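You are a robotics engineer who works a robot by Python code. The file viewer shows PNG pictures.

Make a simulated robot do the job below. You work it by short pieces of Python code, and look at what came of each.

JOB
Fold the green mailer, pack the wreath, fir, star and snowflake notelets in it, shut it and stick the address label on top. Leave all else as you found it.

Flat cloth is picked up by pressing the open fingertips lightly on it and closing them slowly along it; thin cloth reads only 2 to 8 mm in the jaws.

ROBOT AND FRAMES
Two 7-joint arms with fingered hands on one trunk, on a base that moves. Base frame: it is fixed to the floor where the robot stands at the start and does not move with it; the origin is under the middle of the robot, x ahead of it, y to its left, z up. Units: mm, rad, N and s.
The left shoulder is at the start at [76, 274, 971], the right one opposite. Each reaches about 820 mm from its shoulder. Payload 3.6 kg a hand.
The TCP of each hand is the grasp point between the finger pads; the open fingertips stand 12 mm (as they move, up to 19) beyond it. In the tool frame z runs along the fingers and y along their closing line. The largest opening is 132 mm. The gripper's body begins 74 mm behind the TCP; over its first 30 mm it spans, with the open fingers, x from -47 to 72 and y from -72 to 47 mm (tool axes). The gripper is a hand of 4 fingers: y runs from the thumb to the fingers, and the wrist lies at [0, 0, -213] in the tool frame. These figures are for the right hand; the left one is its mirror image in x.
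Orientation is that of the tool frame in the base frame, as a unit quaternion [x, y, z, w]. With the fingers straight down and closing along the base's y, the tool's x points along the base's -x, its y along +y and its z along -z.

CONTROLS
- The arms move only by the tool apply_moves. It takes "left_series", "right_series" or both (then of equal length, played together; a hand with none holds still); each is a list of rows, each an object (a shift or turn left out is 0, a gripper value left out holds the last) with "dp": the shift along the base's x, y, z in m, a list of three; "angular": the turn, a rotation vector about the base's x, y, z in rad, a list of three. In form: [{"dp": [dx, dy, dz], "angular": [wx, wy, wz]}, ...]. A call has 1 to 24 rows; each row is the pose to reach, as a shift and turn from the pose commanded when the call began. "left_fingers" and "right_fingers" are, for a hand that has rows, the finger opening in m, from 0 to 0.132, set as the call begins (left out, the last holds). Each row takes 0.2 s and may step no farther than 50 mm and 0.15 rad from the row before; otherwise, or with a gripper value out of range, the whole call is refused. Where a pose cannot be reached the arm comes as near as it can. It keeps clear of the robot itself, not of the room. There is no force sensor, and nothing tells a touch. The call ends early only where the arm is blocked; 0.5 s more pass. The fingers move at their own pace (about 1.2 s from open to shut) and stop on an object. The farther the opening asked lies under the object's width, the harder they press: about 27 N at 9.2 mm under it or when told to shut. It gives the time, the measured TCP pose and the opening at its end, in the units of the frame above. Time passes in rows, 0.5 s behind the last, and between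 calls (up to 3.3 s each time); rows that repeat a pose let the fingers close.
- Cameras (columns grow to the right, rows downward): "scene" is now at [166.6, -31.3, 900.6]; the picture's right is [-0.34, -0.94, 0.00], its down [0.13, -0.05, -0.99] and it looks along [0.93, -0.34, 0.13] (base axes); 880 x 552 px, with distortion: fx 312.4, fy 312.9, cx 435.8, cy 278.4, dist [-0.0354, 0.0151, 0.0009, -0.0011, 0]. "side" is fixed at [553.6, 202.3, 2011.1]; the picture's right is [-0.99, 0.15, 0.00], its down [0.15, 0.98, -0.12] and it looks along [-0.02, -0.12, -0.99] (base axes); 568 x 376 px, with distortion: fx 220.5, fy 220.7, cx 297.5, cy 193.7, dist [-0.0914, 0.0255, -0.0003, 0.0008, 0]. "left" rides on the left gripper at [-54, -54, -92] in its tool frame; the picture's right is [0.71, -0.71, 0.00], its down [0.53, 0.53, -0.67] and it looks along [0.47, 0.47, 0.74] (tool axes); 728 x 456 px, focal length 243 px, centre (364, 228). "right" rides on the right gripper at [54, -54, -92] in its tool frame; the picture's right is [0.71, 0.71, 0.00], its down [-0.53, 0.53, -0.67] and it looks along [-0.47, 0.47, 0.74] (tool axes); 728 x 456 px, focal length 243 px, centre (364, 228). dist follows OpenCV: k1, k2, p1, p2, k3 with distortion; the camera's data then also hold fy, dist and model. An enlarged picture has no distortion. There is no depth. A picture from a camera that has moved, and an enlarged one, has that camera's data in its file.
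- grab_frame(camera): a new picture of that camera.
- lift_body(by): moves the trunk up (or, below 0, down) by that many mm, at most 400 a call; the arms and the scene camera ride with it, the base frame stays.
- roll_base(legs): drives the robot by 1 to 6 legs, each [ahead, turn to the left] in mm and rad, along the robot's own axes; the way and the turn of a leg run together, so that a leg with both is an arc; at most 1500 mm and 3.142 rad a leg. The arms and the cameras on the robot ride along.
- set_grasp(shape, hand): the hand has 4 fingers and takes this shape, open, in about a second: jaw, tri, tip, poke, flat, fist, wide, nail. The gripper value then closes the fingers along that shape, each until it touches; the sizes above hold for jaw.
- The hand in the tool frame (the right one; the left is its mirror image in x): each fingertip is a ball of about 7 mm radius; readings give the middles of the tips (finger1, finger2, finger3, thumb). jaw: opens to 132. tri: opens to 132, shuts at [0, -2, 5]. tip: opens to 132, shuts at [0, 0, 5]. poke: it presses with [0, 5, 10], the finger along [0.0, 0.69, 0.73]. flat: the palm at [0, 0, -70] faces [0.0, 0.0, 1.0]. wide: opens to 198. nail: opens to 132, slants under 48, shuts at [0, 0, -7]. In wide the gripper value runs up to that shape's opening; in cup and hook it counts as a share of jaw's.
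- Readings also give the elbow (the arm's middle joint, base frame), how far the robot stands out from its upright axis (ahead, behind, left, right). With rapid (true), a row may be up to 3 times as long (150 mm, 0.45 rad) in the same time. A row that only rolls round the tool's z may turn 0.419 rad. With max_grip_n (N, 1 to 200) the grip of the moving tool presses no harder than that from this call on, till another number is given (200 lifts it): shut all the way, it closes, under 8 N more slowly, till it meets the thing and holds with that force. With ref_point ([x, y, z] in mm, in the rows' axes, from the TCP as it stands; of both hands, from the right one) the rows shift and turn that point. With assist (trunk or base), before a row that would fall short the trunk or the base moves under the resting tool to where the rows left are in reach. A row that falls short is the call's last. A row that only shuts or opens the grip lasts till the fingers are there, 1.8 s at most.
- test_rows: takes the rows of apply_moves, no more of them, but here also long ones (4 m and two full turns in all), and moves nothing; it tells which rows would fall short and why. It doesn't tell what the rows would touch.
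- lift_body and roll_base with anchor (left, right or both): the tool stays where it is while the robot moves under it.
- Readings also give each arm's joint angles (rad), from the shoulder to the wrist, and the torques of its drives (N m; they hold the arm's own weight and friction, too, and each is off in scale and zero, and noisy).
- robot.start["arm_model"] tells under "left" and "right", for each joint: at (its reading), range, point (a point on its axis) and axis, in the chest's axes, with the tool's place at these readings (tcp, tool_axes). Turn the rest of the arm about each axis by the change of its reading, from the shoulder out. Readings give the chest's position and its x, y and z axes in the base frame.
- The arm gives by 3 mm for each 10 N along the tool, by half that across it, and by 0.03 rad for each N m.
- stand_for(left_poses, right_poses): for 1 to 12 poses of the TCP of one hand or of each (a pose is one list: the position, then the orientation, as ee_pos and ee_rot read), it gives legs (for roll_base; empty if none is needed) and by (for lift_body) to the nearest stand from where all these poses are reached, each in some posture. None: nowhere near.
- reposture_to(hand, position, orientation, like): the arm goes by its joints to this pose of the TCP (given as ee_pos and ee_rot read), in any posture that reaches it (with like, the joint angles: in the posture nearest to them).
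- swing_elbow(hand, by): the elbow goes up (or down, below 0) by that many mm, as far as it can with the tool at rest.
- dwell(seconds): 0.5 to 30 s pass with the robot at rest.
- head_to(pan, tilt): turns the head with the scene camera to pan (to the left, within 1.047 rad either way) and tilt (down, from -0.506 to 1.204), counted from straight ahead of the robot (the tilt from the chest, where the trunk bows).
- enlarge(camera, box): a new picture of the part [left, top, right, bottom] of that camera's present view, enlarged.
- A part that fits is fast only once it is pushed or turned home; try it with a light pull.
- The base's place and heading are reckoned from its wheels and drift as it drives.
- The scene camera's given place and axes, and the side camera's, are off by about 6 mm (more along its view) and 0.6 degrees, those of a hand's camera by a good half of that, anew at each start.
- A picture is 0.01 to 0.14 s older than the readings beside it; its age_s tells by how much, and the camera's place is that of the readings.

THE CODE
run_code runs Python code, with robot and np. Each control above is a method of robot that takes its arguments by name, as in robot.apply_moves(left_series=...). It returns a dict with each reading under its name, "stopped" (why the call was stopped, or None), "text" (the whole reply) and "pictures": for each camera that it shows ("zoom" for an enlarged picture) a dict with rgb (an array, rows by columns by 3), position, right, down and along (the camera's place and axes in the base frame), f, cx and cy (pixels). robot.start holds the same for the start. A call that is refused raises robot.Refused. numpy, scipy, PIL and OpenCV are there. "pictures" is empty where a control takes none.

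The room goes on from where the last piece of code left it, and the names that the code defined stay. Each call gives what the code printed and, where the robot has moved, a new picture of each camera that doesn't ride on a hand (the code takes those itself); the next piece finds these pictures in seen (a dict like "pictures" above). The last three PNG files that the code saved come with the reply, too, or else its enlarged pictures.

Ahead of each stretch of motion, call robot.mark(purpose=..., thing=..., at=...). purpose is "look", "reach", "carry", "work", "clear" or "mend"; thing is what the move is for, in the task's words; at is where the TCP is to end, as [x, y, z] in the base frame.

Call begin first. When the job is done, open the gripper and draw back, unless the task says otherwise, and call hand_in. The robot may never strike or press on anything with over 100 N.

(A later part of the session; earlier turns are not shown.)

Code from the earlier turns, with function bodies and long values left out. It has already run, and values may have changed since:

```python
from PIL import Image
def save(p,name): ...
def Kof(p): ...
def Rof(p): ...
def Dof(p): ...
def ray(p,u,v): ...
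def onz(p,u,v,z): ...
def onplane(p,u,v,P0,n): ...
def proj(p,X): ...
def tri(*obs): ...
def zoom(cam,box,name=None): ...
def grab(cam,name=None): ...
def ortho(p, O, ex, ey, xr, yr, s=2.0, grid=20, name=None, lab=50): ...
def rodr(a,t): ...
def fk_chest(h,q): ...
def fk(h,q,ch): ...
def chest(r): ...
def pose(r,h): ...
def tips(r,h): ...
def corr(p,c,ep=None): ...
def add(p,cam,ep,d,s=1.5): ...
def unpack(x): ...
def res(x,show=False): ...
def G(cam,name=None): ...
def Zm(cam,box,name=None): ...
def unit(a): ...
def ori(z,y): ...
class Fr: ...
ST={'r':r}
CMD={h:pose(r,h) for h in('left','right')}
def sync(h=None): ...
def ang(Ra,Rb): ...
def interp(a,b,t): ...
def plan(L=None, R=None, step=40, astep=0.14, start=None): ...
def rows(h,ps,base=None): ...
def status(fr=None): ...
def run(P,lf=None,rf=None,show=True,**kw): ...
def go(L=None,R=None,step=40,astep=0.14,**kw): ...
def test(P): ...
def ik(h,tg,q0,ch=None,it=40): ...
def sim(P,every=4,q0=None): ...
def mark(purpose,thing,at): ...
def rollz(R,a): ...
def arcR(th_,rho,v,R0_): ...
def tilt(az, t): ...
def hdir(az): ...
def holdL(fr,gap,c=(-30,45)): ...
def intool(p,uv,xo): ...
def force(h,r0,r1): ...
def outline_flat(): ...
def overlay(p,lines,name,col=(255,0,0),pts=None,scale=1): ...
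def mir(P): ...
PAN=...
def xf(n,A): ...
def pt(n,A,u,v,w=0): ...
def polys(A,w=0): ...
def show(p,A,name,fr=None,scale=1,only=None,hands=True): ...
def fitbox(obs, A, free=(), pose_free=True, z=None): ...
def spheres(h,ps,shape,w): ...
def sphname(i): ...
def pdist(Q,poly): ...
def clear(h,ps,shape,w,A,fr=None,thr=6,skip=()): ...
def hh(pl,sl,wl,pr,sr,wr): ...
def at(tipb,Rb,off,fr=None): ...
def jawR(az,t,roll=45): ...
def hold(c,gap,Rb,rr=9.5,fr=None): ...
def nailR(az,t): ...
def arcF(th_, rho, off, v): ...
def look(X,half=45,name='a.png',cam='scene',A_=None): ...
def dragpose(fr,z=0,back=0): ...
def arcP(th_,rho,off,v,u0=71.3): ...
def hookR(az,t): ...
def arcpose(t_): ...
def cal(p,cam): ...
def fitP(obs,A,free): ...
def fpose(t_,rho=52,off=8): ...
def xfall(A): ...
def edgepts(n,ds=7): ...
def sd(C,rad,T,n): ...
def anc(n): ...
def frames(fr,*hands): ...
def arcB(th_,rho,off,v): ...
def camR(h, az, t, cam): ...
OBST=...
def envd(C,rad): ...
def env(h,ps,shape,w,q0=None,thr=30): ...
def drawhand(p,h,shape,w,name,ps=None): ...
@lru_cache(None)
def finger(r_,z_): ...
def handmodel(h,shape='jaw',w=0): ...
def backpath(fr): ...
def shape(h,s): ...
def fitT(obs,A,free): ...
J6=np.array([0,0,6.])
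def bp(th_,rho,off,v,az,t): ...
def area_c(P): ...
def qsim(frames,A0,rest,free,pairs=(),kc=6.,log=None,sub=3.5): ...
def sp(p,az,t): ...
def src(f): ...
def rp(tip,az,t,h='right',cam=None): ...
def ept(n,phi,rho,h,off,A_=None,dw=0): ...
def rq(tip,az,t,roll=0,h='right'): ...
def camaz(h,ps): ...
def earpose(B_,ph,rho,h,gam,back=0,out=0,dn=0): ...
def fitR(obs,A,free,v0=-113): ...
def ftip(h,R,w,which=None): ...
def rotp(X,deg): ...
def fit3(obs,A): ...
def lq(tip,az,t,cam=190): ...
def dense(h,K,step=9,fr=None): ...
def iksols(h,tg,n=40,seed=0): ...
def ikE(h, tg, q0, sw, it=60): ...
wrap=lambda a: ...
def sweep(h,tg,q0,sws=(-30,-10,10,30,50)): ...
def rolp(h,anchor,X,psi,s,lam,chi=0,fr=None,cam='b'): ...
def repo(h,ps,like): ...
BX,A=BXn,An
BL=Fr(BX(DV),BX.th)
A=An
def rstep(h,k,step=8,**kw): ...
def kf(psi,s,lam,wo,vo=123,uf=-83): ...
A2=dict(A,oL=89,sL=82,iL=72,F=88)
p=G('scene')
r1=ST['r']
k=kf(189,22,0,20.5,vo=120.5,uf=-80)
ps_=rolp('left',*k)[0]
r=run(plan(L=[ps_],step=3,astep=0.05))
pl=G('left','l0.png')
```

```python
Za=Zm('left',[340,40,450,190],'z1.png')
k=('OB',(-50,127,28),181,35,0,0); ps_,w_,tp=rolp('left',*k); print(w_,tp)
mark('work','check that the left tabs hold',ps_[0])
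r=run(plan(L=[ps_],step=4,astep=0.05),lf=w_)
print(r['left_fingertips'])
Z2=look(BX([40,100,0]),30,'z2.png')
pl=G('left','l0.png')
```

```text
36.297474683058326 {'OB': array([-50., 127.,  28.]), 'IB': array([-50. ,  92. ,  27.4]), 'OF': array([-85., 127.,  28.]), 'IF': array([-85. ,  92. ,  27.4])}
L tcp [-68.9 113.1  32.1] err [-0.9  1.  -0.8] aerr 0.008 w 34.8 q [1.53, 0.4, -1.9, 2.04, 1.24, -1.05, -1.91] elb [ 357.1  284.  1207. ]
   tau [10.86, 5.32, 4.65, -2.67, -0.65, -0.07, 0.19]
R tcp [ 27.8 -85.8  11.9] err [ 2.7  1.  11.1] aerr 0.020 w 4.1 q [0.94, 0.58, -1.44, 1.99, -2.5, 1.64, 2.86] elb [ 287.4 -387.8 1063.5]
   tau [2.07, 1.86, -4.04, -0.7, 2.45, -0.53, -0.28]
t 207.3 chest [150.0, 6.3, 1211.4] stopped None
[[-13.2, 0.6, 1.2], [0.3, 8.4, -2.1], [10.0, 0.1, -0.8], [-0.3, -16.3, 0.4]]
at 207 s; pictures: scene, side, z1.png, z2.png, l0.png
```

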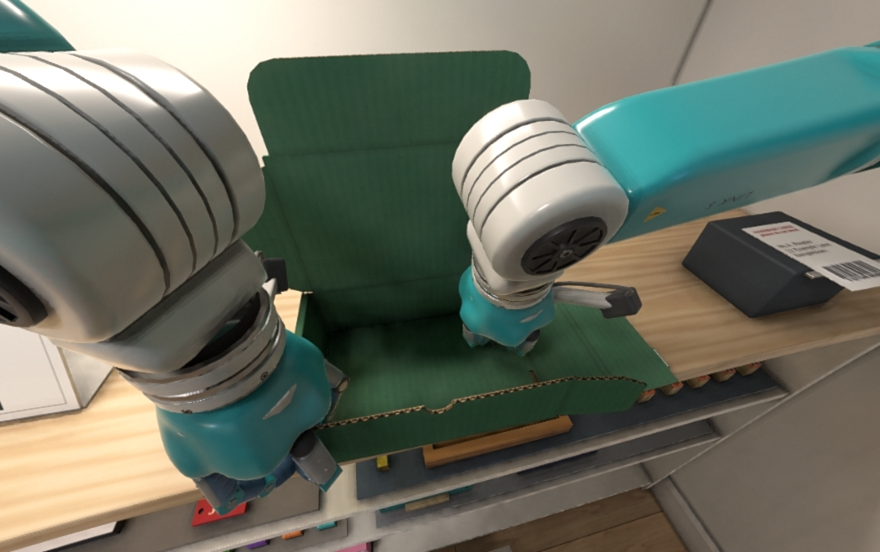

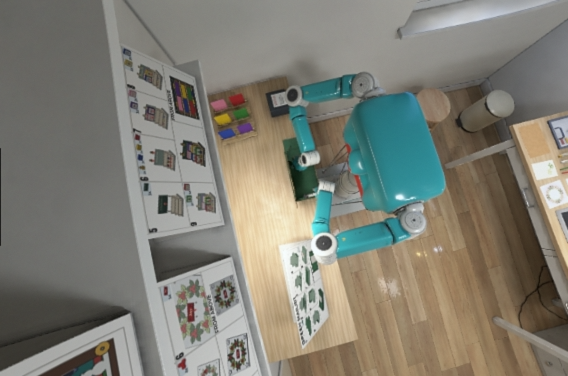

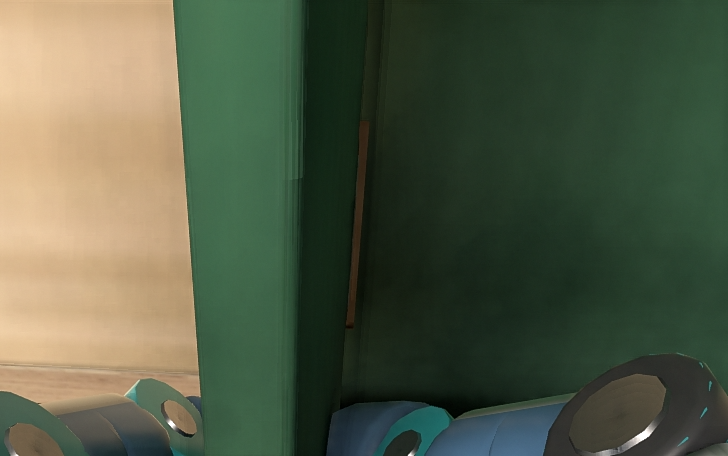

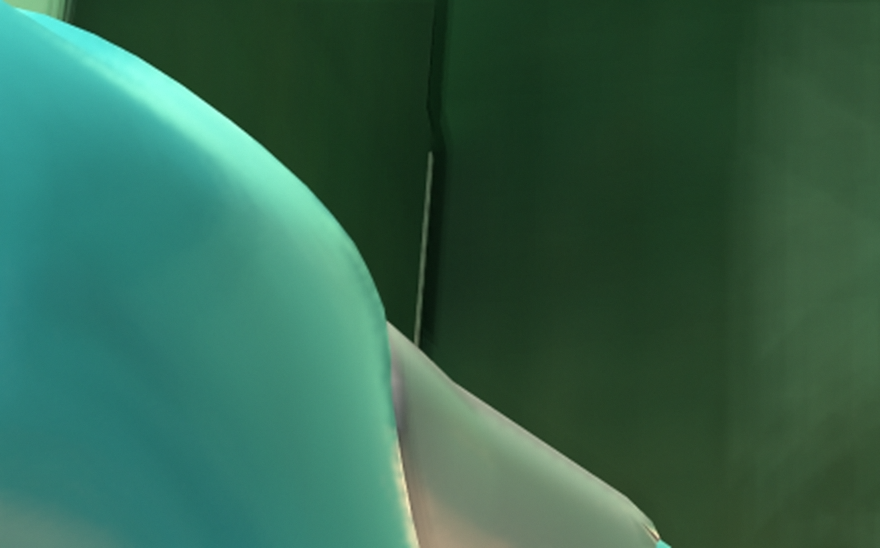

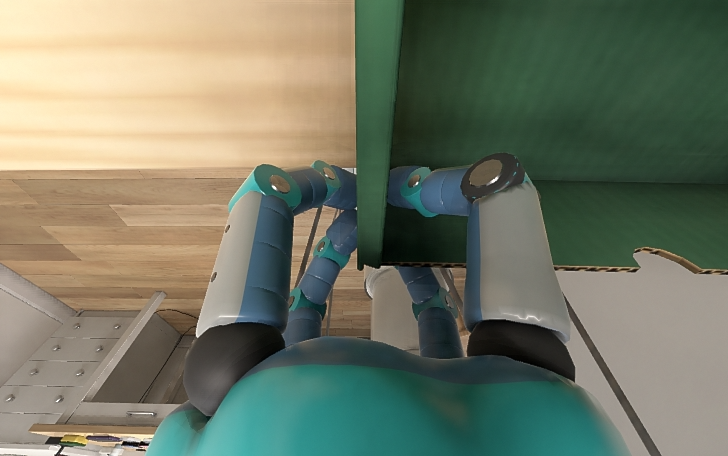

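```python
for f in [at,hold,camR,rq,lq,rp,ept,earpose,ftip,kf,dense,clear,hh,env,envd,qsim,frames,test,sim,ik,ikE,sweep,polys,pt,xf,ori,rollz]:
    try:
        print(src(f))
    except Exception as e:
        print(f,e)
print(PAN); print(A)
status()
S=G('scene','a.png'); L_=G('left','b.png'); R_=G('right','c.png')
```

```text
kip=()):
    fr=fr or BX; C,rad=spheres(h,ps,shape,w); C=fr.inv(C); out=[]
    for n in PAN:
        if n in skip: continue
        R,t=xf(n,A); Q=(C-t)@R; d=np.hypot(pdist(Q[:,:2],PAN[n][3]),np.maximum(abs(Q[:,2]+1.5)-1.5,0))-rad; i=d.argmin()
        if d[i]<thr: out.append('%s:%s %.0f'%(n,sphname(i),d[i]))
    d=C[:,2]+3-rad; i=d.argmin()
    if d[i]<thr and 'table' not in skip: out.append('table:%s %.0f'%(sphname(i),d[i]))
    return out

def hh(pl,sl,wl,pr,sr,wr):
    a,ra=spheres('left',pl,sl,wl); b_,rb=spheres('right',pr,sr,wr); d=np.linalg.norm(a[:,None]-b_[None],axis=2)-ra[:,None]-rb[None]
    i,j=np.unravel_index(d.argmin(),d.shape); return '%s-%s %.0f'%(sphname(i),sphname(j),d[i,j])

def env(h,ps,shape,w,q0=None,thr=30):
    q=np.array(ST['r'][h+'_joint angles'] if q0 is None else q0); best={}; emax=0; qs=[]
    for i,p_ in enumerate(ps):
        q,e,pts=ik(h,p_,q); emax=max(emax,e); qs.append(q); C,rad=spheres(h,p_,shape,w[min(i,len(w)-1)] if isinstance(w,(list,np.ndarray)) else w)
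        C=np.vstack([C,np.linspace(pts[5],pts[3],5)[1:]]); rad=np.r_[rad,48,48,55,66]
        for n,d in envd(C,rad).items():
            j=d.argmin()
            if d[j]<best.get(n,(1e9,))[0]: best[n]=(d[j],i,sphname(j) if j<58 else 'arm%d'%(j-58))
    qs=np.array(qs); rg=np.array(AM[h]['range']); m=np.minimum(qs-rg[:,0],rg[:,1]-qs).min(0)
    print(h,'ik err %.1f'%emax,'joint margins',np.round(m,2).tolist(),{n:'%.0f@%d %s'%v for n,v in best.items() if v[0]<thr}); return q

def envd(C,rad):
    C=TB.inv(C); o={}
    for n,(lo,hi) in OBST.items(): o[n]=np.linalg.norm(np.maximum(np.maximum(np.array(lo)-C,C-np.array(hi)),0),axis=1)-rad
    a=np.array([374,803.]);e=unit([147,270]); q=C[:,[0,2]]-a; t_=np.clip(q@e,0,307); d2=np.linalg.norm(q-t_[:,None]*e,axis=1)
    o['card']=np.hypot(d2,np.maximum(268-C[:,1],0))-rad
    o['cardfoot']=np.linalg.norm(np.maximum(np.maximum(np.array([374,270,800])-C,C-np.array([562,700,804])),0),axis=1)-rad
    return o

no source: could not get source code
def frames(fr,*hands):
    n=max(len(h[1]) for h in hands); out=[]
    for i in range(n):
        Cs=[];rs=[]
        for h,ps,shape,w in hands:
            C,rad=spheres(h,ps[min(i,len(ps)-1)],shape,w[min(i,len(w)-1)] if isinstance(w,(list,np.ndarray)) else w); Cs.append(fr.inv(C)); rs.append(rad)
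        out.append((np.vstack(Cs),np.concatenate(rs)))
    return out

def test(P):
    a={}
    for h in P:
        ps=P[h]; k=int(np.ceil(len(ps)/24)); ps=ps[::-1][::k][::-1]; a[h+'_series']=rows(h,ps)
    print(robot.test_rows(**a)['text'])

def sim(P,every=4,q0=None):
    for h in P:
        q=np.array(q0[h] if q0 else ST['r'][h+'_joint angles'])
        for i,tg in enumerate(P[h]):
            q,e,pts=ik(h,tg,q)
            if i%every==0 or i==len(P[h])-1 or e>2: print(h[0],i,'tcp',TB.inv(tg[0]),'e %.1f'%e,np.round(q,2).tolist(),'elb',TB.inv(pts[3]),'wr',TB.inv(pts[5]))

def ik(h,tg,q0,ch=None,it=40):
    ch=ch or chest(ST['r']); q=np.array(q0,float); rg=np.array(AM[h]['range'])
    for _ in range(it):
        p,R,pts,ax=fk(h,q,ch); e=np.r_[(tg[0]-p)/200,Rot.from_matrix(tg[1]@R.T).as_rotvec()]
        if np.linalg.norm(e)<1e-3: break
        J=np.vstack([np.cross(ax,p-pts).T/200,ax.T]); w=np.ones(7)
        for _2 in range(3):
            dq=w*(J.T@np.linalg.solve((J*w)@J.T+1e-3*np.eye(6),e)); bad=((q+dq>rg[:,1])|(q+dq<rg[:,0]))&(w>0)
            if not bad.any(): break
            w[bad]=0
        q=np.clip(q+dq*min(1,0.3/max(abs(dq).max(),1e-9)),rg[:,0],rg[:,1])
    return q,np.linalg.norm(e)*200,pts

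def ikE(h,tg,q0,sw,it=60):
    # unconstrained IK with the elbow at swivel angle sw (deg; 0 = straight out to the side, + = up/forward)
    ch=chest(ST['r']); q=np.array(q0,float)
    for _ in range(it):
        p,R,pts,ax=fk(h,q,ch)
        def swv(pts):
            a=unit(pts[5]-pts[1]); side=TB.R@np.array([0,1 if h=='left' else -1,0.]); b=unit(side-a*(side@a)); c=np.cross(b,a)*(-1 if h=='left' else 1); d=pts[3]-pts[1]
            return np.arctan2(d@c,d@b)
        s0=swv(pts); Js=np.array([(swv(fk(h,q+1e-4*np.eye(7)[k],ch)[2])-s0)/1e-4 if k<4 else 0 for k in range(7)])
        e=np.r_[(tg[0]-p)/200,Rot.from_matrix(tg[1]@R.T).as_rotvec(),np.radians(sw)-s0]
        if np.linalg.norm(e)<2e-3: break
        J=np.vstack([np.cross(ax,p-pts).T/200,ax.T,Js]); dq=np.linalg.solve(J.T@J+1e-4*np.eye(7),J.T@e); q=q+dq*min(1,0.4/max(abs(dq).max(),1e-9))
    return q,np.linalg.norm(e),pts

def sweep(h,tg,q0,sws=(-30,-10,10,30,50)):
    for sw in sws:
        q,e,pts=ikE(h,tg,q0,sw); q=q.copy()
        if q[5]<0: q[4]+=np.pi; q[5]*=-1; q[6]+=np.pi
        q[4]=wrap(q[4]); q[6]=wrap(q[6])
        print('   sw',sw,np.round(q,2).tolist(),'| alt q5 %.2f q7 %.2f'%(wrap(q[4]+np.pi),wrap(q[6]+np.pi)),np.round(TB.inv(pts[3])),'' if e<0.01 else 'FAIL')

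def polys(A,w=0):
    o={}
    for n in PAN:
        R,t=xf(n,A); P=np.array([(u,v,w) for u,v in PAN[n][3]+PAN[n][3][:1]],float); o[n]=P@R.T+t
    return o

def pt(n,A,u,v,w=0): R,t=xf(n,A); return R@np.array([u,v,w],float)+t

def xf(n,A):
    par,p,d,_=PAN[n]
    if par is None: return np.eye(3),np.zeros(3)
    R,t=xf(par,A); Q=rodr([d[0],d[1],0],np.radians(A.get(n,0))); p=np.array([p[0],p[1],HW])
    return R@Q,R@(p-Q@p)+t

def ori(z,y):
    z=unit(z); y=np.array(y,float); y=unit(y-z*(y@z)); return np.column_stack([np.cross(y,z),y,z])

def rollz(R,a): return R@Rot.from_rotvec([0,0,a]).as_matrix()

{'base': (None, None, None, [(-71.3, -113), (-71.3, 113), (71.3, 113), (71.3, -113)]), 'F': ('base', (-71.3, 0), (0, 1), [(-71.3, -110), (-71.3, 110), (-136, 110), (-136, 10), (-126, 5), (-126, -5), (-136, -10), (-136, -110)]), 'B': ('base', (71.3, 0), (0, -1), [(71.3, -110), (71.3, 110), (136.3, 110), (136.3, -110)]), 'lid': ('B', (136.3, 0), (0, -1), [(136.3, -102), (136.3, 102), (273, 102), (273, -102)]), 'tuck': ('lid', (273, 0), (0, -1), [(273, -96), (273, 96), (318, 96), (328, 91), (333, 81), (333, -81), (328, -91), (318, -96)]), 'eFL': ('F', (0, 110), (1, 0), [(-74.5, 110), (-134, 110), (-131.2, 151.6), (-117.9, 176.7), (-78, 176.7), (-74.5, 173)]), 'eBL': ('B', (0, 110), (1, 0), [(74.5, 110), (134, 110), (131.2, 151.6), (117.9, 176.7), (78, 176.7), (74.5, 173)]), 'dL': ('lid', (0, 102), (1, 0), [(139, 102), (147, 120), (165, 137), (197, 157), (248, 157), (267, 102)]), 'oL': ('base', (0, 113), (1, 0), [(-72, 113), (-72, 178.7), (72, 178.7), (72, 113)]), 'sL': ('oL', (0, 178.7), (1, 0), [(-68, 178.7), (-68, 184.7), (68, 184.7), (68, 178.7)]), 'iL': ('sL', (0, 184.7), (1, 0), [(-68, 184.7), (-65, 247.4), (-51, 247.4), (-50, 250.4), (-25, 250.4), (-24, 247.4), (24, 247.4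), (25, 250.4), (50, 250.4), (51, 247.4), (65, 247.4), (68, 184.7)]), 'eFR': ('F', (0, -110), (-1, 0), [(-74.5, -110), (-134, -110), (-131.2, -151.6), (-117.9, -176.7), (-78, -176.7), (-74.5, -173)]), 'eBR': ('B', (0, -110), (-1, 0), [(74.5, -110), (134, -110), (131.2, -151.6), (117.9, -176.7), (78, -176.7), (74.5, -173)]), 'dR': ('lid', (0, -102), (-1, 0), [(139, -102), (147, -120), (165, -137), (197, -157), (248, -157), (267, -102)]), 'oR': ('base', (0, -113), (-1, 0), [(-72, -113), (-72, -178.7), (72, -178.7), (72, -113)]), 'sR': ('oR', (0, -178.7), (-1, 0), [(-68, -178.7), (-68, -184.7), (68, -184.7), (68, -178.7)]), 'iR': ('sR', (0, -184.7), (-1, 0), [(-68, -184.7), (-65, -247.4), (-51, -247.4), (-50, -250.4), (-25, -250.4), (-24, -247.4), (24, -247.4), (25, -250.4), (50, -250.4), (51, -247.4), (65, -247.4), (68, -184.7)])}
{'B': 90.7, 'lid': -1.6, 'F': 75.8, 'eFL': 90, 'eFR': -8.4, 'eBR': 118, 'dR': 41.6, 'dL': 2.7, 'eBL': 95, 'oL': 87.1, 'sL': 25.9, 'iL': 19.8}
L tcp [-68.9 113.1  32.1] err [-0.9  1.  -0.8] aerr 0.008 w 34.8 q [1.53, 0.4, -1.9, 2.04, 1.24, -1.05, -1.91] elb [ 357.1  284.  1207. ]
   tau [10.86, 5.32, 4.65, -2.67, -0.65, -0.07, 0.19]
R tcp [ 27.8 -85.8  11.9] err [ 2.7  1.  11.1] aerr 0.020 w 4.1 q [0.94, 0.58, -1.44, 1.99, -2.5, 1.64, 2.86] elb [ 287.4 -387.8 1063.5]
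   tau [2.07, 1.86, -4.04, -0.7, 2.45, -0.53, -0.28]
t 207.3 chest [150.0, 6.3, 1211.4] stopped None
at 207 s; pictures: a.png, b.png, c.png
```

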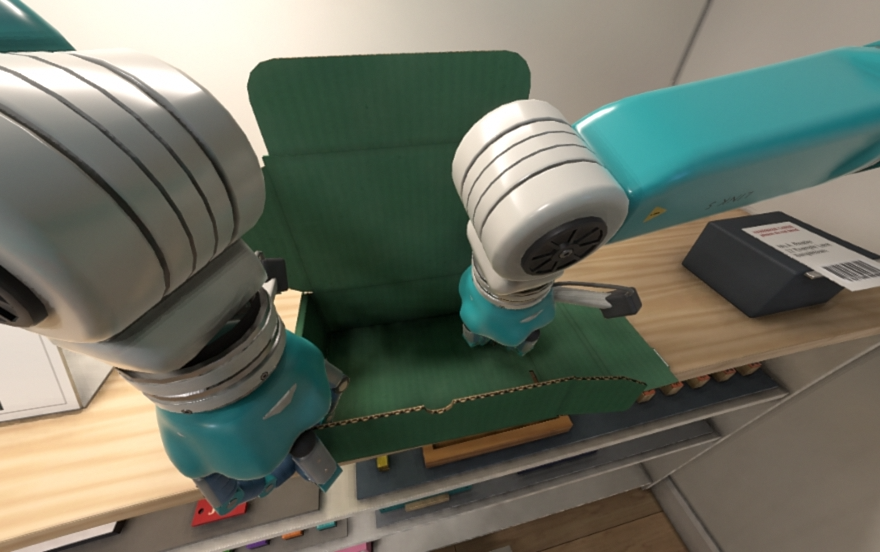

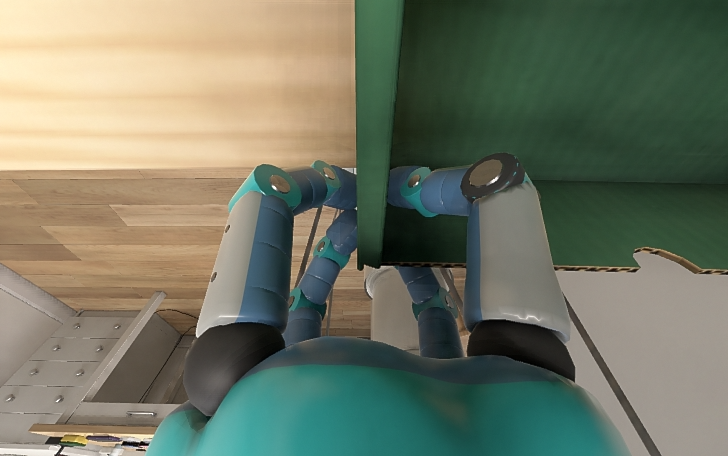

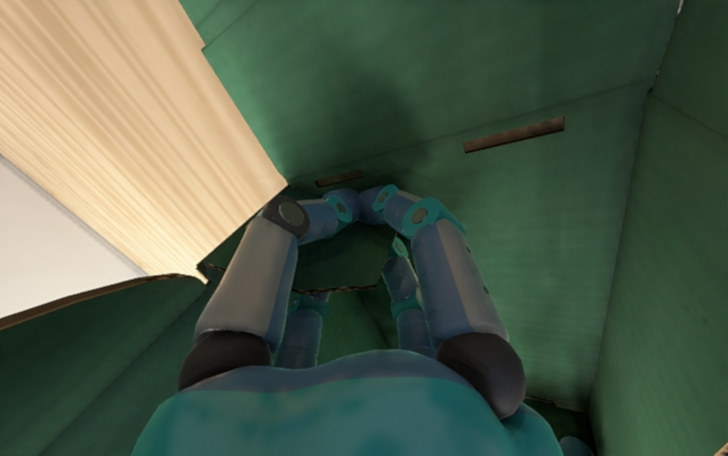

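```python
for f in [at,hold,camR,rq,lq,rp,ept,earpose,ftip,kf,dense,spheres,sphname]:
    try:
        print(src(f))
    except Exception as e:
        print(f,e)
print(OBST)
Z1=Zm('left',[290,0,470,113],'a.png')
Z2=Zm('left',[290,130,470,280],'b.png')
Z3=Zm('scene',[270,270,400,420],'c.png')
```

```text
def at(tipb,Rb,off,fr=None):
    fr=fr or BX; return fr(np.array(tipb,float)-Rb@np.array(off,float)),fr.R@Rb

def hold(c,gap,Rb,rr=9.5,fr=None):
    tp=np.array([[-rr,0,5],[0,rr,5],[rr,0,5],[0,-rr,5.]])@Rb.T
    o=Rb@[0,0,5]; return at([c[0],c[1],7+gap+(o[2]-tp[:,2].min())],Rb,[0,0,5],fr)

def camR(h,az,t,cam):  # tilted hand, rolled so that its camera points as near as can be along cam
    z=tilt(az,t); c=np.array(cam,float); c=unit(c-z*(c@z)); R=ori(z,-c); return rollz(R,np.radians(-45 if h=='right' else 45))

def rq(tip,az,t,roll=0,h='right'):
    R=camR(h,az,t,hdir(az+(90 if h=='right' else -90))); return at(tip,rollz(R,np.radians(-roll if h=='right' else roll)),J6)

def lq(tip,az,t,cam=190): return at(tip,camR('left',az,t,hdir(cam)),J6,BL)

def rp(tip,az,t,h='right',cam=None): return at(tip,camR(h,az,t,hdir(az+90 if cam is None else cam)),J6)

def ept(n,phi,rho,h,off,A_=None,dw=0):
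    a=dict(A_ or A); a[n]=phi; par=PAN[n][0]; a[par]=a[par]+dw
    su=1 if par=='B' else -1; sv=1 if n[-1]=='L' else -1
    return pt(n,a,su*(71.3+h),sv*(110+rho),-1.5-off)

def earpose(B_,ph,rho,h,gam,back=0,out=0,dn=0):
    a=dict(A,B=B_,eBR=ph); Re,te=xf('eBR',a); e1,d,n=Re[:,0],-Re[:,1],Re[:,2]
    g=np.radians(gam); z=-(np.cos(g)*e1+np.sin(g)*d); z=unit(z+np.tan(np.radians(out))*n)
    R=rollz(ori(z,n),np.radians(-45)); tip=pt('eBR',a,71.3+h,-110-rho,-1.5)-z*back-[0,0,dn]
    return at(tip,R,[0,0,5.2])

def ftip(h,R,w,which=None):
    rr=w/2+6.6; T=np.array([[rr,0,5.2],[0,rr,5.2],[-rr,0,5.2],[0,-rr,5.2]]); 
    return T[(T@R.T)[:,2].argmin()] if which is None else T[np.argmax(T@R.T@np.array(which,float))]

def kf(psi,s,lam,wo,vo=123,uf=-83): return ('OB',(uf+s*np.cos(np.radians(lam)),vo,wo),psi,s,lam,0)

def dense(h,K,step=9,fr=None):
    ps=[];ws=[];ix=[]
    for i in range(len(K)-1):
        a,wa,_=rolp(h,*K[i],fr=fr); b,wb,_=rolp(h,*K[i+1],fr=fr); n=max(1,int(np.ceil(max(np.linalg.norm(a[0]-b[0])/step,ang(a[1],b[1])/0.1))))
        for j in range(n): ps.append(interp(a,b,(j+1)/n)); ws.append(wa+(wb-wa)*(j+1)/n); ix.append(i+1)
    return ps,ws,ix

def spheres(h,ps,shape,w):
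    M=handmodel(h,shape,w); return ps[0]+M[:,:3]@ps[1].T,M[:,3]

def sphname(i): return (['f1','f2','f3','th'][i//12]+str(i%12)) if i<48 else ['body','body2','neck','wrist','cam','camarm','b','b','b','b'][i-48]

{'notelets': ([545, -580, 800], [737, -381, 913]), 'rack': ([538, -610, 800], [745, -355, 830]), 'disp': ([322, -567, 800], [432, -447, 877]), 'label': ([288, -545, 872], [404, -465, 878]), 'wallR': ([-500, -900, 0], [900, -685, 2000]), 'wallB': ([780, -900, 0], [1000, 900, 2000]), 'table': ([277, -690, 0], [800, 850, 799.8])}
at 207 s; pictures: a.png, b.png, c.png
```

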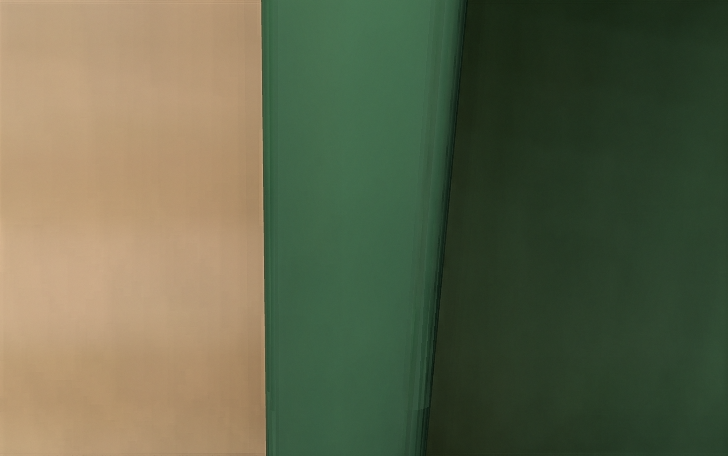

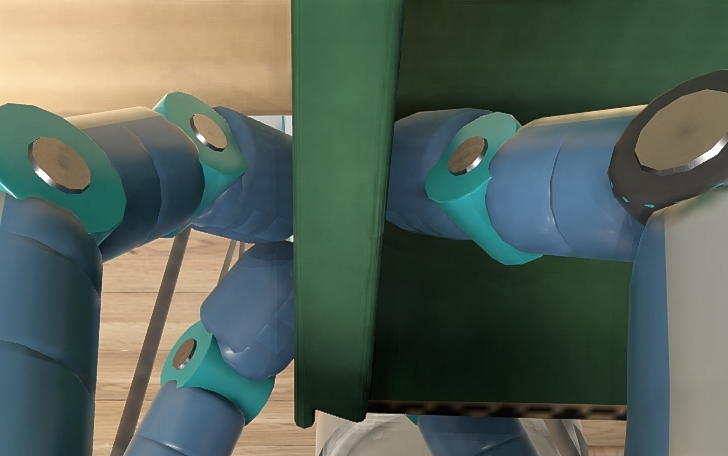

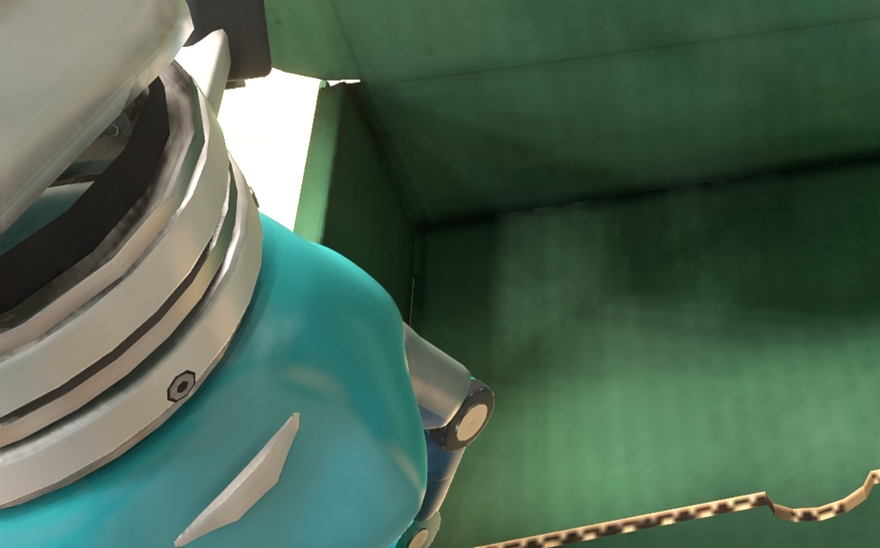

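```python
print(ST['r']['text'])
np.set_printoptions(precision=1,suppress=True,linewidth=200)
print(np.round(handmodel('right','jaw',4)[[*range(12),*range(48,58)]],1)); print(J6)
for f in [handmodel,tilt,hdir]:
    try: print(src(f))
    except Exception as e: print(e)
A.update(F=89,oL=90,sL=76,iL=104,eBL=90,eFL=90)
PL=pose(ST['r'],'left')
for u in (20,30,40):
  for az in (90,70):
    for t in (25,35,45,55):
        ps=rp([u,110,77],az,t,cam=az+180)
        print(u,az,t,hh(PL,'jaw',30,ps,'jaw',4),clear('right',ps,'jaw',4,A))
```

```text
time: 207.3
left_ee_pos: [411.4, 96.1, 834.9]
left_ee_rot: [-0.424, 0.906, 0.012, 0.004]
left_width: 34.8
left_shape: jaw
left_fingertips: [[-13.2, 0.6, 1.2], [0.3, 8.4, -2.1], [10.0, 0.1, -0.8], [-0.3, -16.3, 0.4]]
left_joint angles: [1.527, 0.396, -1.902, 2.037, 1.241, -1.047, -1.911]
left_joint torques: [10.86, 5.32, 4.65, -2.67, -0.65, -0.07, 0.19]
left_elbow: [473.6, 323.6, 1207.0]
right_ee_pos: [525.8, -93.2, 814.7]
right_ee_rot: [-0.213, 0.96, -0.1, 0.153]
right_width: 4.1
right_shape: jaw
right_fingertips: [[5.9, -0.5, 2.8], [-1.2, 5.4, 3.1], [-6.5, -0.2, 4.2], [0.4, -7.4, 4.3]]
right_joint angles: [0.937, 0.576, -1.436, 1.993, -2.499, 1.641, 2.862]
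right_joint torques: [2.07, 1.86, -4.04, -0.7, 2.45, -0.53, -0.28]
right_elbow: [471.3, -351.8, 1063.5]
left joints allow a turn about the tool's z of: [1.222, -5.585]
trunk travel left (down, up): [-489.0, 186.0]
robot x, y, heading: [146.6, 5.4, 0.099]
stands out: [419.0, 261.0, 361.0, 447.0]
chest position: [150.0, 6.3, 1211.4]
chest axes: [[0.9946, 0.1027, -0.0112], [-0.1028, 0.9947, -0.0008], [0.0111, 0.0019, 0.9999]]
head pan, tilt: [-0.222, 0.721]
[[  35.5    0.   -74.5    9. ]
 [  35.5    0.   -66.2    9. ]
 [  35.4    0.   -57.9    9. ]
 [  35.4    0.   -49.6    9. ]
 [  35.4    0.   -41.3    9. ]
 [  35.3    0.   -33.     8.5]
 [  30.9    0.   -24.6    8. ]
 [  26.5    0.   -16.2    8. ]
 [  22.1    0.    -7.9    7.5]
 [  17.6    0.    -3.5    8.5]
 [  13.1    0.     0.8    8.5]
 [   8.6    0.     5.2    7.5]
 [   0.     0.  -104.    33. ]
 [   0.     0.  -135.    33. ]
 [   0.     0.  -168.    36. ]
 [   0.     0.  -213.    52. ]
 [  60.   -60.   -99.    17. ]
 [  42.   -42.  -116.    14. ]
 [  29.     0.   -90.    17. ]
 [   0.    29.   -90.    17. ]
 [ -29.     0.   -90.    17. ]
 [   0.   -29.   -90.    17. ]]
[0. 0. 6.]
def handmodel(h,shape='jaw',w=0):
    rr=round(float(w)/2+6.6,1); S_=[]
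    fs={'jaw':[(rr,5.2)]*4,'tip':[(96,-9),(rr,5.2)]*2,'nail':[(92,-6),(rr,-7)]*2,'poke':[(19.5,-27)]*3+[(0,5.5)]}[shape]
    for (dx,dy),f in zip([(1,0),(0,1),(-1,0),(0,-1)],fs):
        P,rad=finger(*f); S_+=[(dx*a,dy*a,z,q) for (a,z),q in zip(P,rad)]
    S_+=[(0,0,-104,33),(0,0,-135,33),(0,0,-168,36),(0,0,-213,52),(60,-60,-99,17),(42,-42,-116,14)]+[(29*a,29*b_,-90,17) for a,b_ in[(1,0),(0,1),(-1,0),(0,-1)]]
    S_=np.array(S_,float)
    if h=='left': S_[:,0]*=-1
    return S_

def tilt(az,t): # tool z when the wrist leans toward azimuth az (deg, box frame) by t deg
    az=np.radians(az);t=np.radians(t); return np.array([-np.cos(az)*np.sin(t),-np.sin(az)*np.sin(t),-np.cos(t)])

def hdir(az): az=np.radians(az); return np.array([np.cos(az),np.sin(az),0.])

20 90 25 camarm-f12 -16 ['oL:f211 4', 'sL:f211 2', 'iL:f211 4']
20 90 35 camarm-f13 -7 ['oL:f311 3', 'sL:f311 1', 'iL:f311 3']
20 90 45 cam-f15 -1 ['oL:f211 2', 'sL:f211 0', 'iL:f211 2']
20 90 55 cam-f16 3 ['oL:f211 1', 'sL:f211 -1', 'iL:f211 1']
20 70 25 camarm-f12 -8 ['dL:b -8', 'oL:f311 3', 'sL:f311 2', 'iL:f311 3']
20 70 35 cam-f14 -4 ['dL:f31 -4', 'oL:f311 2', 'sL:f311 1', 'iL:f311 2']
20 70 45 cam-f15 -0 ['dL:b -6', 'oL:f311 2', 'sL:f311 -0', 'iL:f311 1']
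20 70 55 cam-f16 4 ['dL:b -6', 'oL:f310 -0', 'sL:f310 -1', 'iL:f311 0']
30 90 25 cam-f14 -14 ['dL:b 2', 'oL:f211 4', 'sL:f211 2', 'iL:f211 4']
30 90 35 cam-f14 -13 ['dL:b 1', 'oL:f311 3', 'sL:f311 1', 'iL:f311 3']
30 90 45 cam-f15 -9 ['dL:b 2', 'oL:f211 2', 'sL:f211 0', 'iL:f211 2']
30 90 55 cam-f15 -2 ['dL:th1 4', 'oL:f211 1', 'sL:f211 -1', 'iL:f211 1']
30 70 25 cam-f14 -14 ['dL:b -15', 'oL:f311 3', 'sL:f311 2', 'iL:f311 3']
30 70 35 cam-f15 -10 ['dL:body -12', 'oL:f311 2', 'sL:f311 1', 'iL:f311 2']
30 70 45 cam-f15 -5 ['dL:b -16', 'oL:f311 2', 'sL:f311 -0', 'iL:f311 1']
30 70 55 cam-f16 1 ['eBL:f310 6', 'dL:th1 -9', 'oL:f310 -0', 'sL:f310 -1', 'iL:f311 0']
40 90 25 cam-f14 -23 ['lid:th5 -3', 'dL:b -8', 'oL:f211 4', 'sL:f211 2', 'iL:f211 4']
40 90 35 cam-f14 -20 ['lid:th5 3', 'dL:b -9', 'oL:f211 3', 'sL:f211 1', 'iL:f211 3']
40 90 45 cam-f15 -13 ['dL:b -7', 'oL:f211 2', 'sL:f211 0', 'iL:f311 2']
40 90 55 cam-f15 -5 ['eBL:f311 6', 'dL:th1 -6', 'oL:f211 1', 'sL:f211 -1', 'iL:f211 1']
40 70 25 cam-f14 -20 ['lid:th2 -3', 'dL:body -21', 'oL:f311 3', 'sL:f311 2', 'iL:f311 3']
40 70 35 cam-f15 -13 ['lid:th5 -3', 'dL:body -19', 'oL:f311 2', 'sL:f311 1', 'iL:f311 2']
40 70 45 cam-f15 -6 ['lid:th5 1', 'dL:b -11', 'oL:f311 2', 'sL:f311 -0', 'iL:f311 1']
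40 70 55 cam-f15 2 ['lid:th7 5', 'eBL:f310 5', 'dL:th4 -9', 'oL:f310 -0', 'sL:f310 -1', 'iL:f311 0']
at 207 s; pictures: none, as the robot has not moved
```

```python
print(BL.inv(tips(ST['r'],'left'))); print(BX.inv(tips(ST['r'],'right')))
for u in (20,32,44):
  for az in (-90,-110):
    for t in (25,35,45,55):
        ps=rp([u,110,77],az,t,cam=az)
        q,e,_=ik('right',ps,ST['r']['right_joint angles'],it=80)
        print(u,az,t,hh(PL,'jaw',12,ps,'jaw',4),clear('right',ps,'jaw',4,A),np.round(q,2).tolist(),round(e,1))
```

```text
[[-59.4 120.2  31.1]
 [-74.5 116.1  34.3]
 [-75.5 103.4  32.7]
 [-56.6  99.1  31.4]]
[[ 23.5 -88.9   7.9]
 [ 28.3 -80.9   7.9]
 [ 35.1 -84.3   9.7]
 [ 31.  -93.5   9.7]]
20 -90 25 camarm-f22 -16 ['tuck:wrist 2', 'oL:th11 6', 'sL:th11 1', 'iL:th11 2'] [1.05, 0.38, -1.23, 1.76, -2.02, 1.18, 2.3] 0.0
20 -90 35 camarm-f23 -6 ['tuck:wrist 0', 'oL:f111 5', 'sL:f111 0', 'iL:f111 1'] [0.99, 0.46, -1.24, 1.81, -2.01, 0.97, 2.24] 0.0
20 -90 45 cam-f25 -0 ['tuck:wrist -0', 'oL:f111 4', 'sL:f111 -1', 'iL:f111 0'] [0.95, 0.54, -1.28, 1.82, -1.97, 0.74, 2.16] 0.0
20 -90 55 cam-f26 4 ['lid:wrist -1', 'tuck:wrist -1', 'oL:th11 3', 'sL:f111 -2', 'iL:f111 -1'] [0.96, 0.6, -1.39, 1.81, -1.83, 0.44, 2.02] 0.0
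20 -110 25 camarm-f21 -17 ['oL:f111 5', 'sL:f111 1', 'iL:f111 2'] [0.97, 0.34, -1.19, 1.84, -2.27, 1.3, 2.72] 0.0
20 -110 35 camarm-f22 -15 ['oL:f111 3', 'sL:f111 -0', 'iL:f111 1'] [0.89, 0.42, -1.21, 1.93, -2.38, 1.12, 2.73] 0.1
20 -110 45 camarm-f23 -5 ['oL:f111 2', 'sL:f111 -1', 'iL:f111 0'] [0.81, 0.49, -1.23, 1.97, -2.5, 0.91, 2.75] 0.0
20 -110 55 cam-f26 3 ['oL:f111 1', 'sL:f110 -2', 'iL:f110 -2'] [0.73, 0.54, -1.24, 1.98, -2.64, 0.69, 2.77] 0.0
32 -90 25 cam-f24 -17 ['lid:b 1', 'tuck:wrist -9', 'dL:f34 4', 'oL:th11 6', 'sL:th11 1', 'iL:th11 2'] [1.07, 0.38, -1.23, 1.71, -1.99, 1.17, 2.26] 0.0
32 -90 35 cam-f24 -14 ['lid:b 1', 'tuck:wrist -12', 'dL:f34 4', 'oL:f111 5', 'sL:f111 0', 'iL:f111 1'] [1.0, 0.46, -1.23, 1.76, -1.98, 0.97, 2.2] 0.1
32 -90 45 cam-f25 -9 ['lid:wrist -2', 'tuck:wrist -12', 'dL:f35 5', 'oL:f111 4', 'sL:f111 -1', 'iL:f111 0'] [0.96, 0.54, -1.27, 1.78, -1.92, 0.73, 2.11] 0.0
32 -90 55 cam-f25 -2 ['lid:wrist -13', 'tuck:wrist -13', 'oL:th11 3', 'sL:f111 -2', 'iL:f111 -1', 'dR:wrist -1'] [0.98, 0.6, -1.39, 1.76, -1.74, 0.44, 1.94] 0.0
32 -110 25 cam-f24 -14 ['lid:f34 5', 'dL:f35 4', 'oL:f111 5', 'sL:f111 1', 'iL:f111 2'] [0.98, 0.34, -1.19, 1.8, -2.25, 1.28, 2.69] 0.0
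32 -110 35 cam-f24 -16 ['oL:f111 3', 'sL:f111 -0', 'iL:f111 1'] [0.91, 0.42, -1.2, 1.89, -2.35, 1.1, 2.7] 0.1
32 -110 45 cam-f25 -11 ['oL:f111 2', 'sL:f111 -1', 'iL:f111 0'] [0.83, 0.49, -1.22, 1.94, -2.47, 0.89, 2.71] 0.0
32 -110 55 cam-f25 -6 ['oL:f111 1', 'sL:f110 -2', 'iL:f110 -2'] [0.75, 0.54, -1.24, 1.94, -2.59, 0.66, 2.74] 0.0
44 -90 25 cam-f24 -22 ['lid:b -11', 'tuck:wrist -20', 'dL:f34 -8', 'oL:th11 6', 'sL:f111 1', 'iL:th11 2'] [1.08, 0.37, -1.22, 1.67, -1.97, 1.16, 2.22] 0.0
44 -90 35 cam-f24 -18 ['lid:b -11', 'tuck:wrist -24', 'dL:f34 -8', 'oL:f111 5', 'sL:f111 0', 'iL:f111 1'] [1.02, 0.46, -1.23, 1.72, -1.94, 0.96, 2.16] 0.1
44 -90 45 cam-f25 -12 ['lid:b -11', 'tuck:wrist -24', 'dL:f35 -6', 'oL:f111 4', 'sL:f111 -1', 'iL:f111 0'] [0.97, 0.53, -1.27, 1.74, -1.87, 0.73, 2.06] 0.0
44 -90 55 cam-f25 -4 ['B:th7 5', 'lid:wrist -25', 'tuck:wrist -25', 'eBL:th11 6', 'dL:f36 -2', 'oL:th11 3', 'sL:f111 -2', 'iL:f111 -1', 'dR:wrist -9'] [0.98, 0.59, -1.37, 1.72, -1.66, 0.45, 1.86] 0.1
44 -110 25 cam-f23 -15 ['lid:f34 -6', 'dL:f35 -8', 'oL:f111 5', 'sL:f111 1', 'iL:f111 2'] [1.0, 0.34, -1.18, 1.76, -2.23, 1.26, 2.65] 0.0
44 -110 35 cam-f24 -23 ['lid:f35 -5', 'dL:f35 -5', 'oL:f111 3', 'sL:f111 -0', 'iL:f111 1'] [0.92, 0.42, -1.19, 1.85, -2.33, 1.08, 2.67] 0.1
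44 -110 45 cam-f24 -19 ['lid:f35 -3', 'dL:f37 1', 'oL:f111 2', 'sL:f111 -1', 'iL:f111 0'] [0.84, 0.49, -1.21, 1.9, -2.43, 0.87, 2.68] 0.0
44 -110 55 cam-f25 -11 ['lid:f35 -0', 'dL:f37 4', 'oL:f111 1', 'sL:f110 -2', 'iL:f110 -2'] [0.77, 0.54, -1.23, 1.91, -2.55, 0.64, 2.71] 0.0
at 207 s; pictures: none, as the robot has not moved
```

```python
Z=Zm('scene',[305,300,365,370],'a.png')
im=Z['rgb'].astype(float); g=np.clip((im/255)**0.55*255*1.15,0,255).astype(np.uint8); Image.fromarray(g).save('a.png')
Zg=dict(Z,rgb=g)
slots=[[BX([s*37.8-13,106.5+a,0]),BX([s*37.8+13,106.5+a,0])] for s in(1,-1) for a in(-2.5,2.5)]
overlay(Zg,[BX(P) for n,P in polys(A).items() if n in('base','iL','B','sL')]+slots,'b.png')
print(Z['rgb'].shape)
S=G('scene'); show(S,A,'c.png',scale=2)
```

```text
(548, 880, 3)
at 207 s; pictures: a.png, b.png, c.png
```

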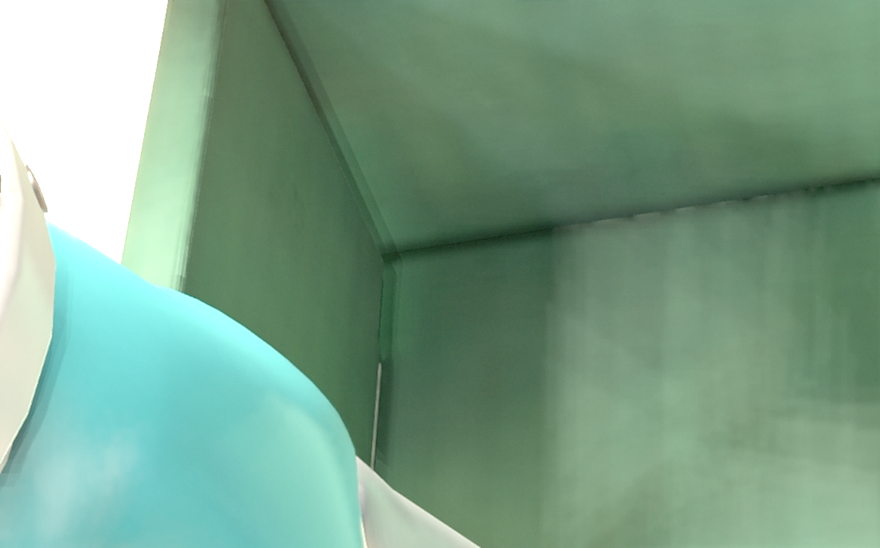

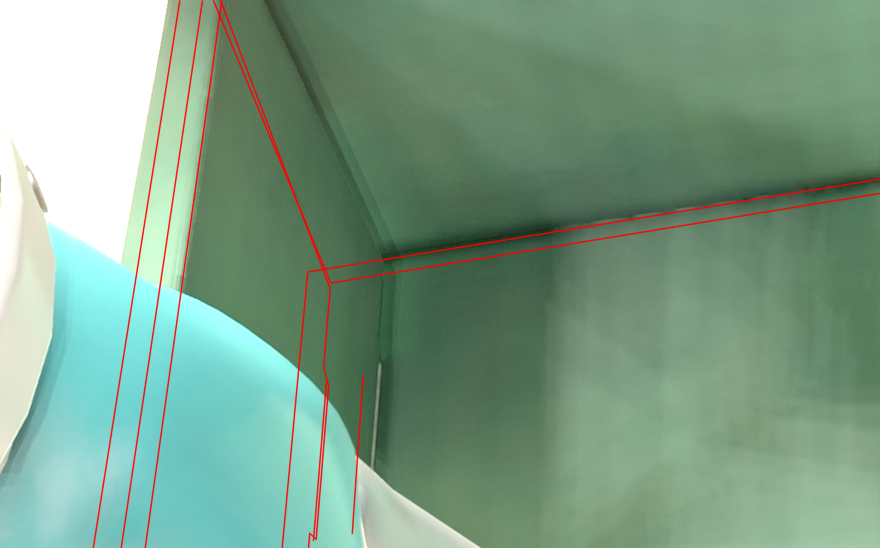

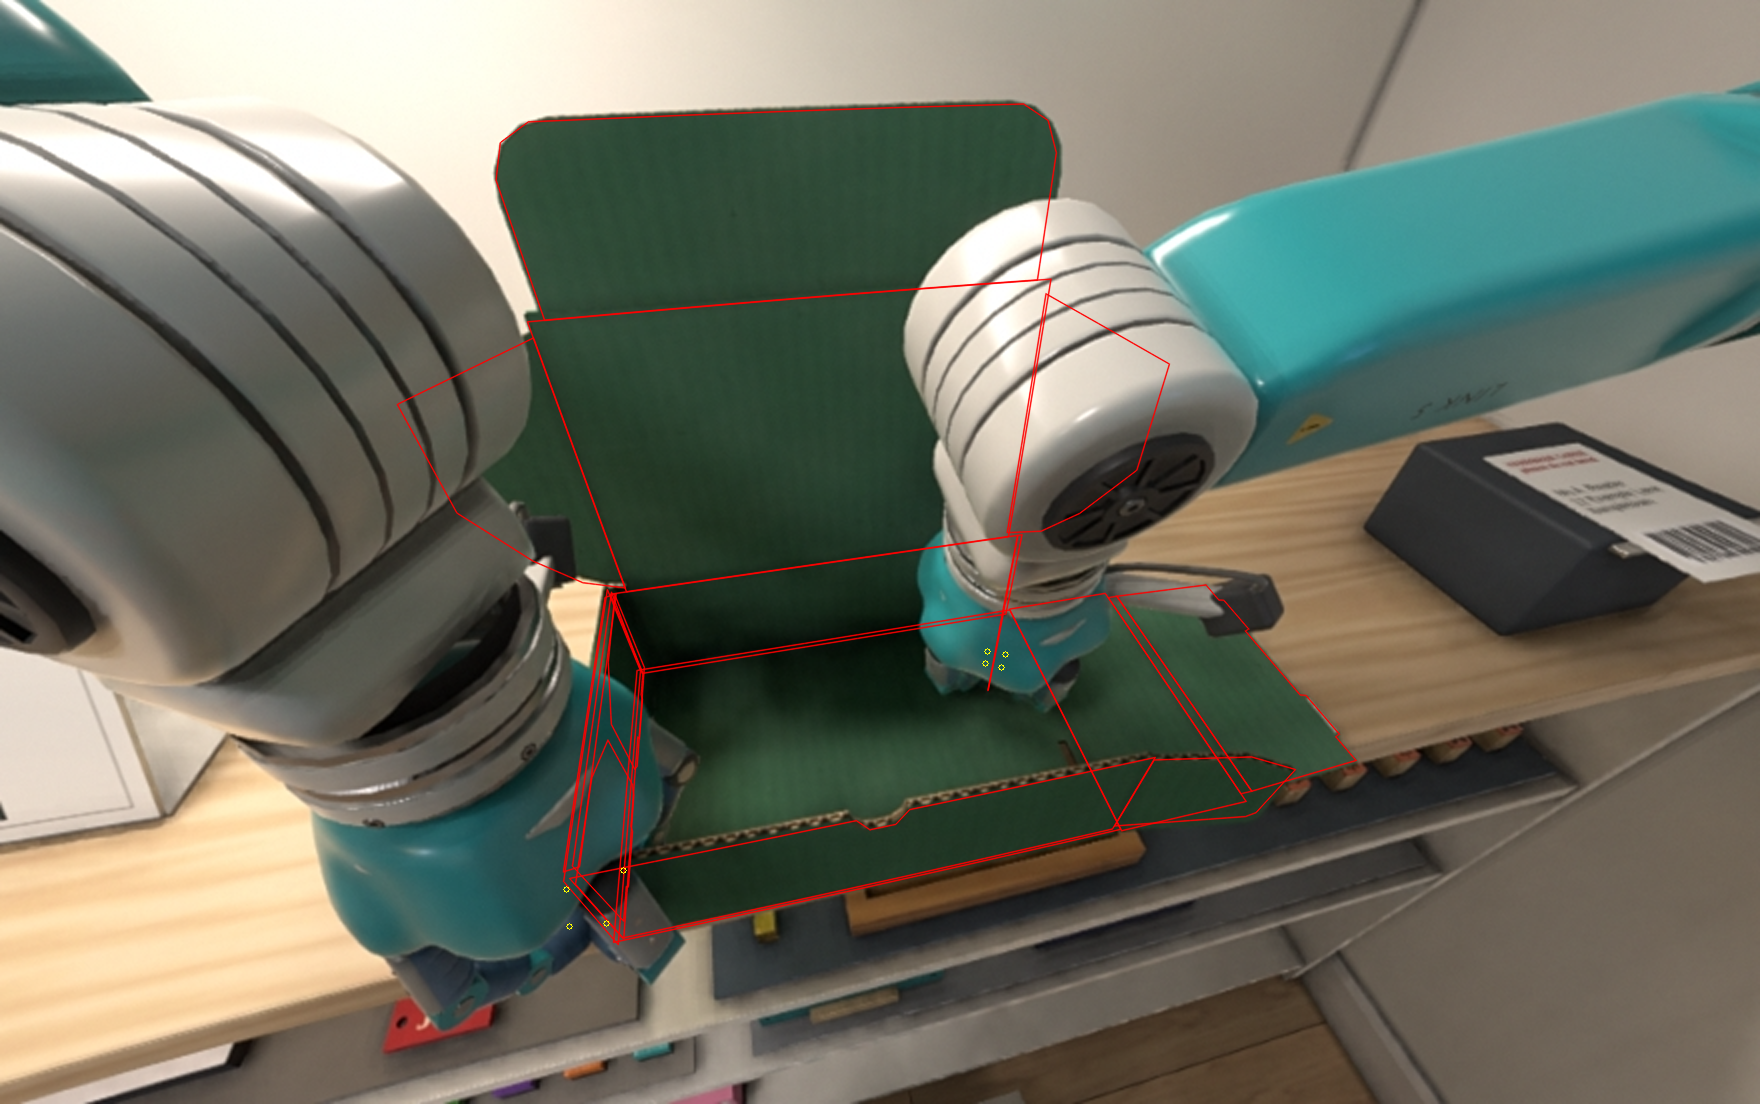

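```python
def about(ps,c,axis,deg,fr=None):
    fr=fr or BL; Q=rodr(fr.R@np.array(axis,float),np.radians(deg)); c=fr(np.array(c,float)); return c+Q@(ps[0]-c),Q@ps[1]
L0=CMD['left']
for out in (0,10,15):
    PL=about(L0,[-67,109.5,31],[1,0,0],-out)
    q,e,_=ik('left',PL,ST['r']['left_joint angles'])
    print('out',out,'z',BX.R.T@PL[1][:,2],np.round(q,2).tolist(),round(e,1))
    for u in (15,22,30):
        print('   ',u,[ (t,hh(PL,'jaw',12,rp([u,104,77],-100,t,cam=-95),'jaw',4)) for t in (25,32,40)])
```

```text
out 0 z [-0.  0. -1.] [1.53, 0.4, -1.9, 2.03, 1.24, -1.04, -1.92] 0.0
    15 [(25, 'camarm-f22 -13'), (32, 'camarm-f22 -5'), (40, 'cam-f35 -1')]
    22 [(25, 'camarm-f22 -14'), (32, 'camarm-f22 -6'), (40, 'camarm-f23 2')]
    30 [(25, 'cam-f24 -12'), (32, 'cam-f24 -9'), (40, 'cam-f25 -4')]
out 10 z [-0.  -0.2 -1. ] [1.47, 0.52, -1.9, 2.11, 1.08, -0.91, -1.9] 0.0
    15 [(25, 'camarm-f23 4'), (32, 'cam-f35 8'), (40, 'b-f24 9')]
    22 [(25, 'cam-f25 2'), (32, 'cam-f25 6'), (40, 'cam-f26 11')]
    30 [(25, 'cam-f25 -4'), (32, 'cam-f25 1'), (40, 'cam-f25 7')]
out 15 z [-0.  -0.2 -1. ] [1.44, 0.58, -1.91, 2.14, 1.0, -0.84, -1.89] 0.2
    15 [(25, 'b-f24 10'), (32, 'b-f24 11'), (40, 'b-f25 11')]
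    22 [(25, 'cam-f25 7'), (32, 'cam-f26 12'), (40, 'cam-f26 17')]
    30 [(25, 'cam-f25 3'), (32, 'cam-f25 8'), (40, 'cam-f26 14')]
at 207 s; pictures: none, as the robot has not moved
```

```python
Lp=about(L0,[-67,109.5,31],[1,0,0],-12)
mark('work','green mailer: press the left inner wall out against the ears',Lp[0])
r=go(L=[Lp],step=10,astep=0.055,lf=14)
print(BL.inv(tips(r,'left')), r['left_fingertips'])
def gam(Z,name,g=0.55,k=1.15):
    im=Z['rgb'].astype(float); o=np.clip((im/255)**g*255*k,0,255).astype(np.uint8); Image.fromarray(o).save(name); return dict(Z,rgb=o)
Z=gam(Zm('scene',[305,300,365,370]),'a.png')
overlay(Z,[BX(P) for n,P in polys(A).items() if n in('base','iL','B','sL')]+slots,'b.png')
gam(G('left'),'c.png',0.7,1.05)
print(r['text'][:200])
```

```text
L tcp [-69.  114.9  32.2] err [-1.   2.4 -0.7] aerr 0.013 w 28.3 q [1.45, 0.55, -1.9, 2.13, 1.05, -0.9, -1.9] elb [ 347.8  338.8 1198.7]
   tau [10.75, 4.64, 6.1, -2.63, -1.0, 1.06, 0.23]
R tcp [ 27.9 -86.   11.9] err [ 2.8  0.8 11.1] aerr 0.022 w 4.1 q [0.94, 0.58, -1.44, 1.99, -2.5, 1.64, 2.86] elb [ 287.4 -387.8 1063.5]
   tau [2.19, 1.71, -4.5, -0.72, 2.67, -0.52, -0.3]
t 208.7 chest [149.8, 6.2, 1211.5] stopped None
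[[-60.8 119.4  28.7]
 [-71.5 116.1  32.8]
 [-72.4 108.8  34.4]
 [-57.6 101.5  33.5]] [[-10.9, 0.0, 2.2], [-0.5, 4.7, -1.3], [5.4, 0.1, -1.6], [-0.1, -15.3, 0.6]]
time: 208.7
left_ee_pos: [411.1, 97.9, 835.0]
left_ee_rot: [-0.422, 0.902, -0.084, -0.031]
left_width: 28.3
left_shape: jaw
left_fingertips: [[-10.9, 0.0, 2.2], [-0.5, 4.7, -1.3], [5.4, 0.1, -1.6], [-
at 209 s; pictures: scene, side, a.png, b.png, c.png
```

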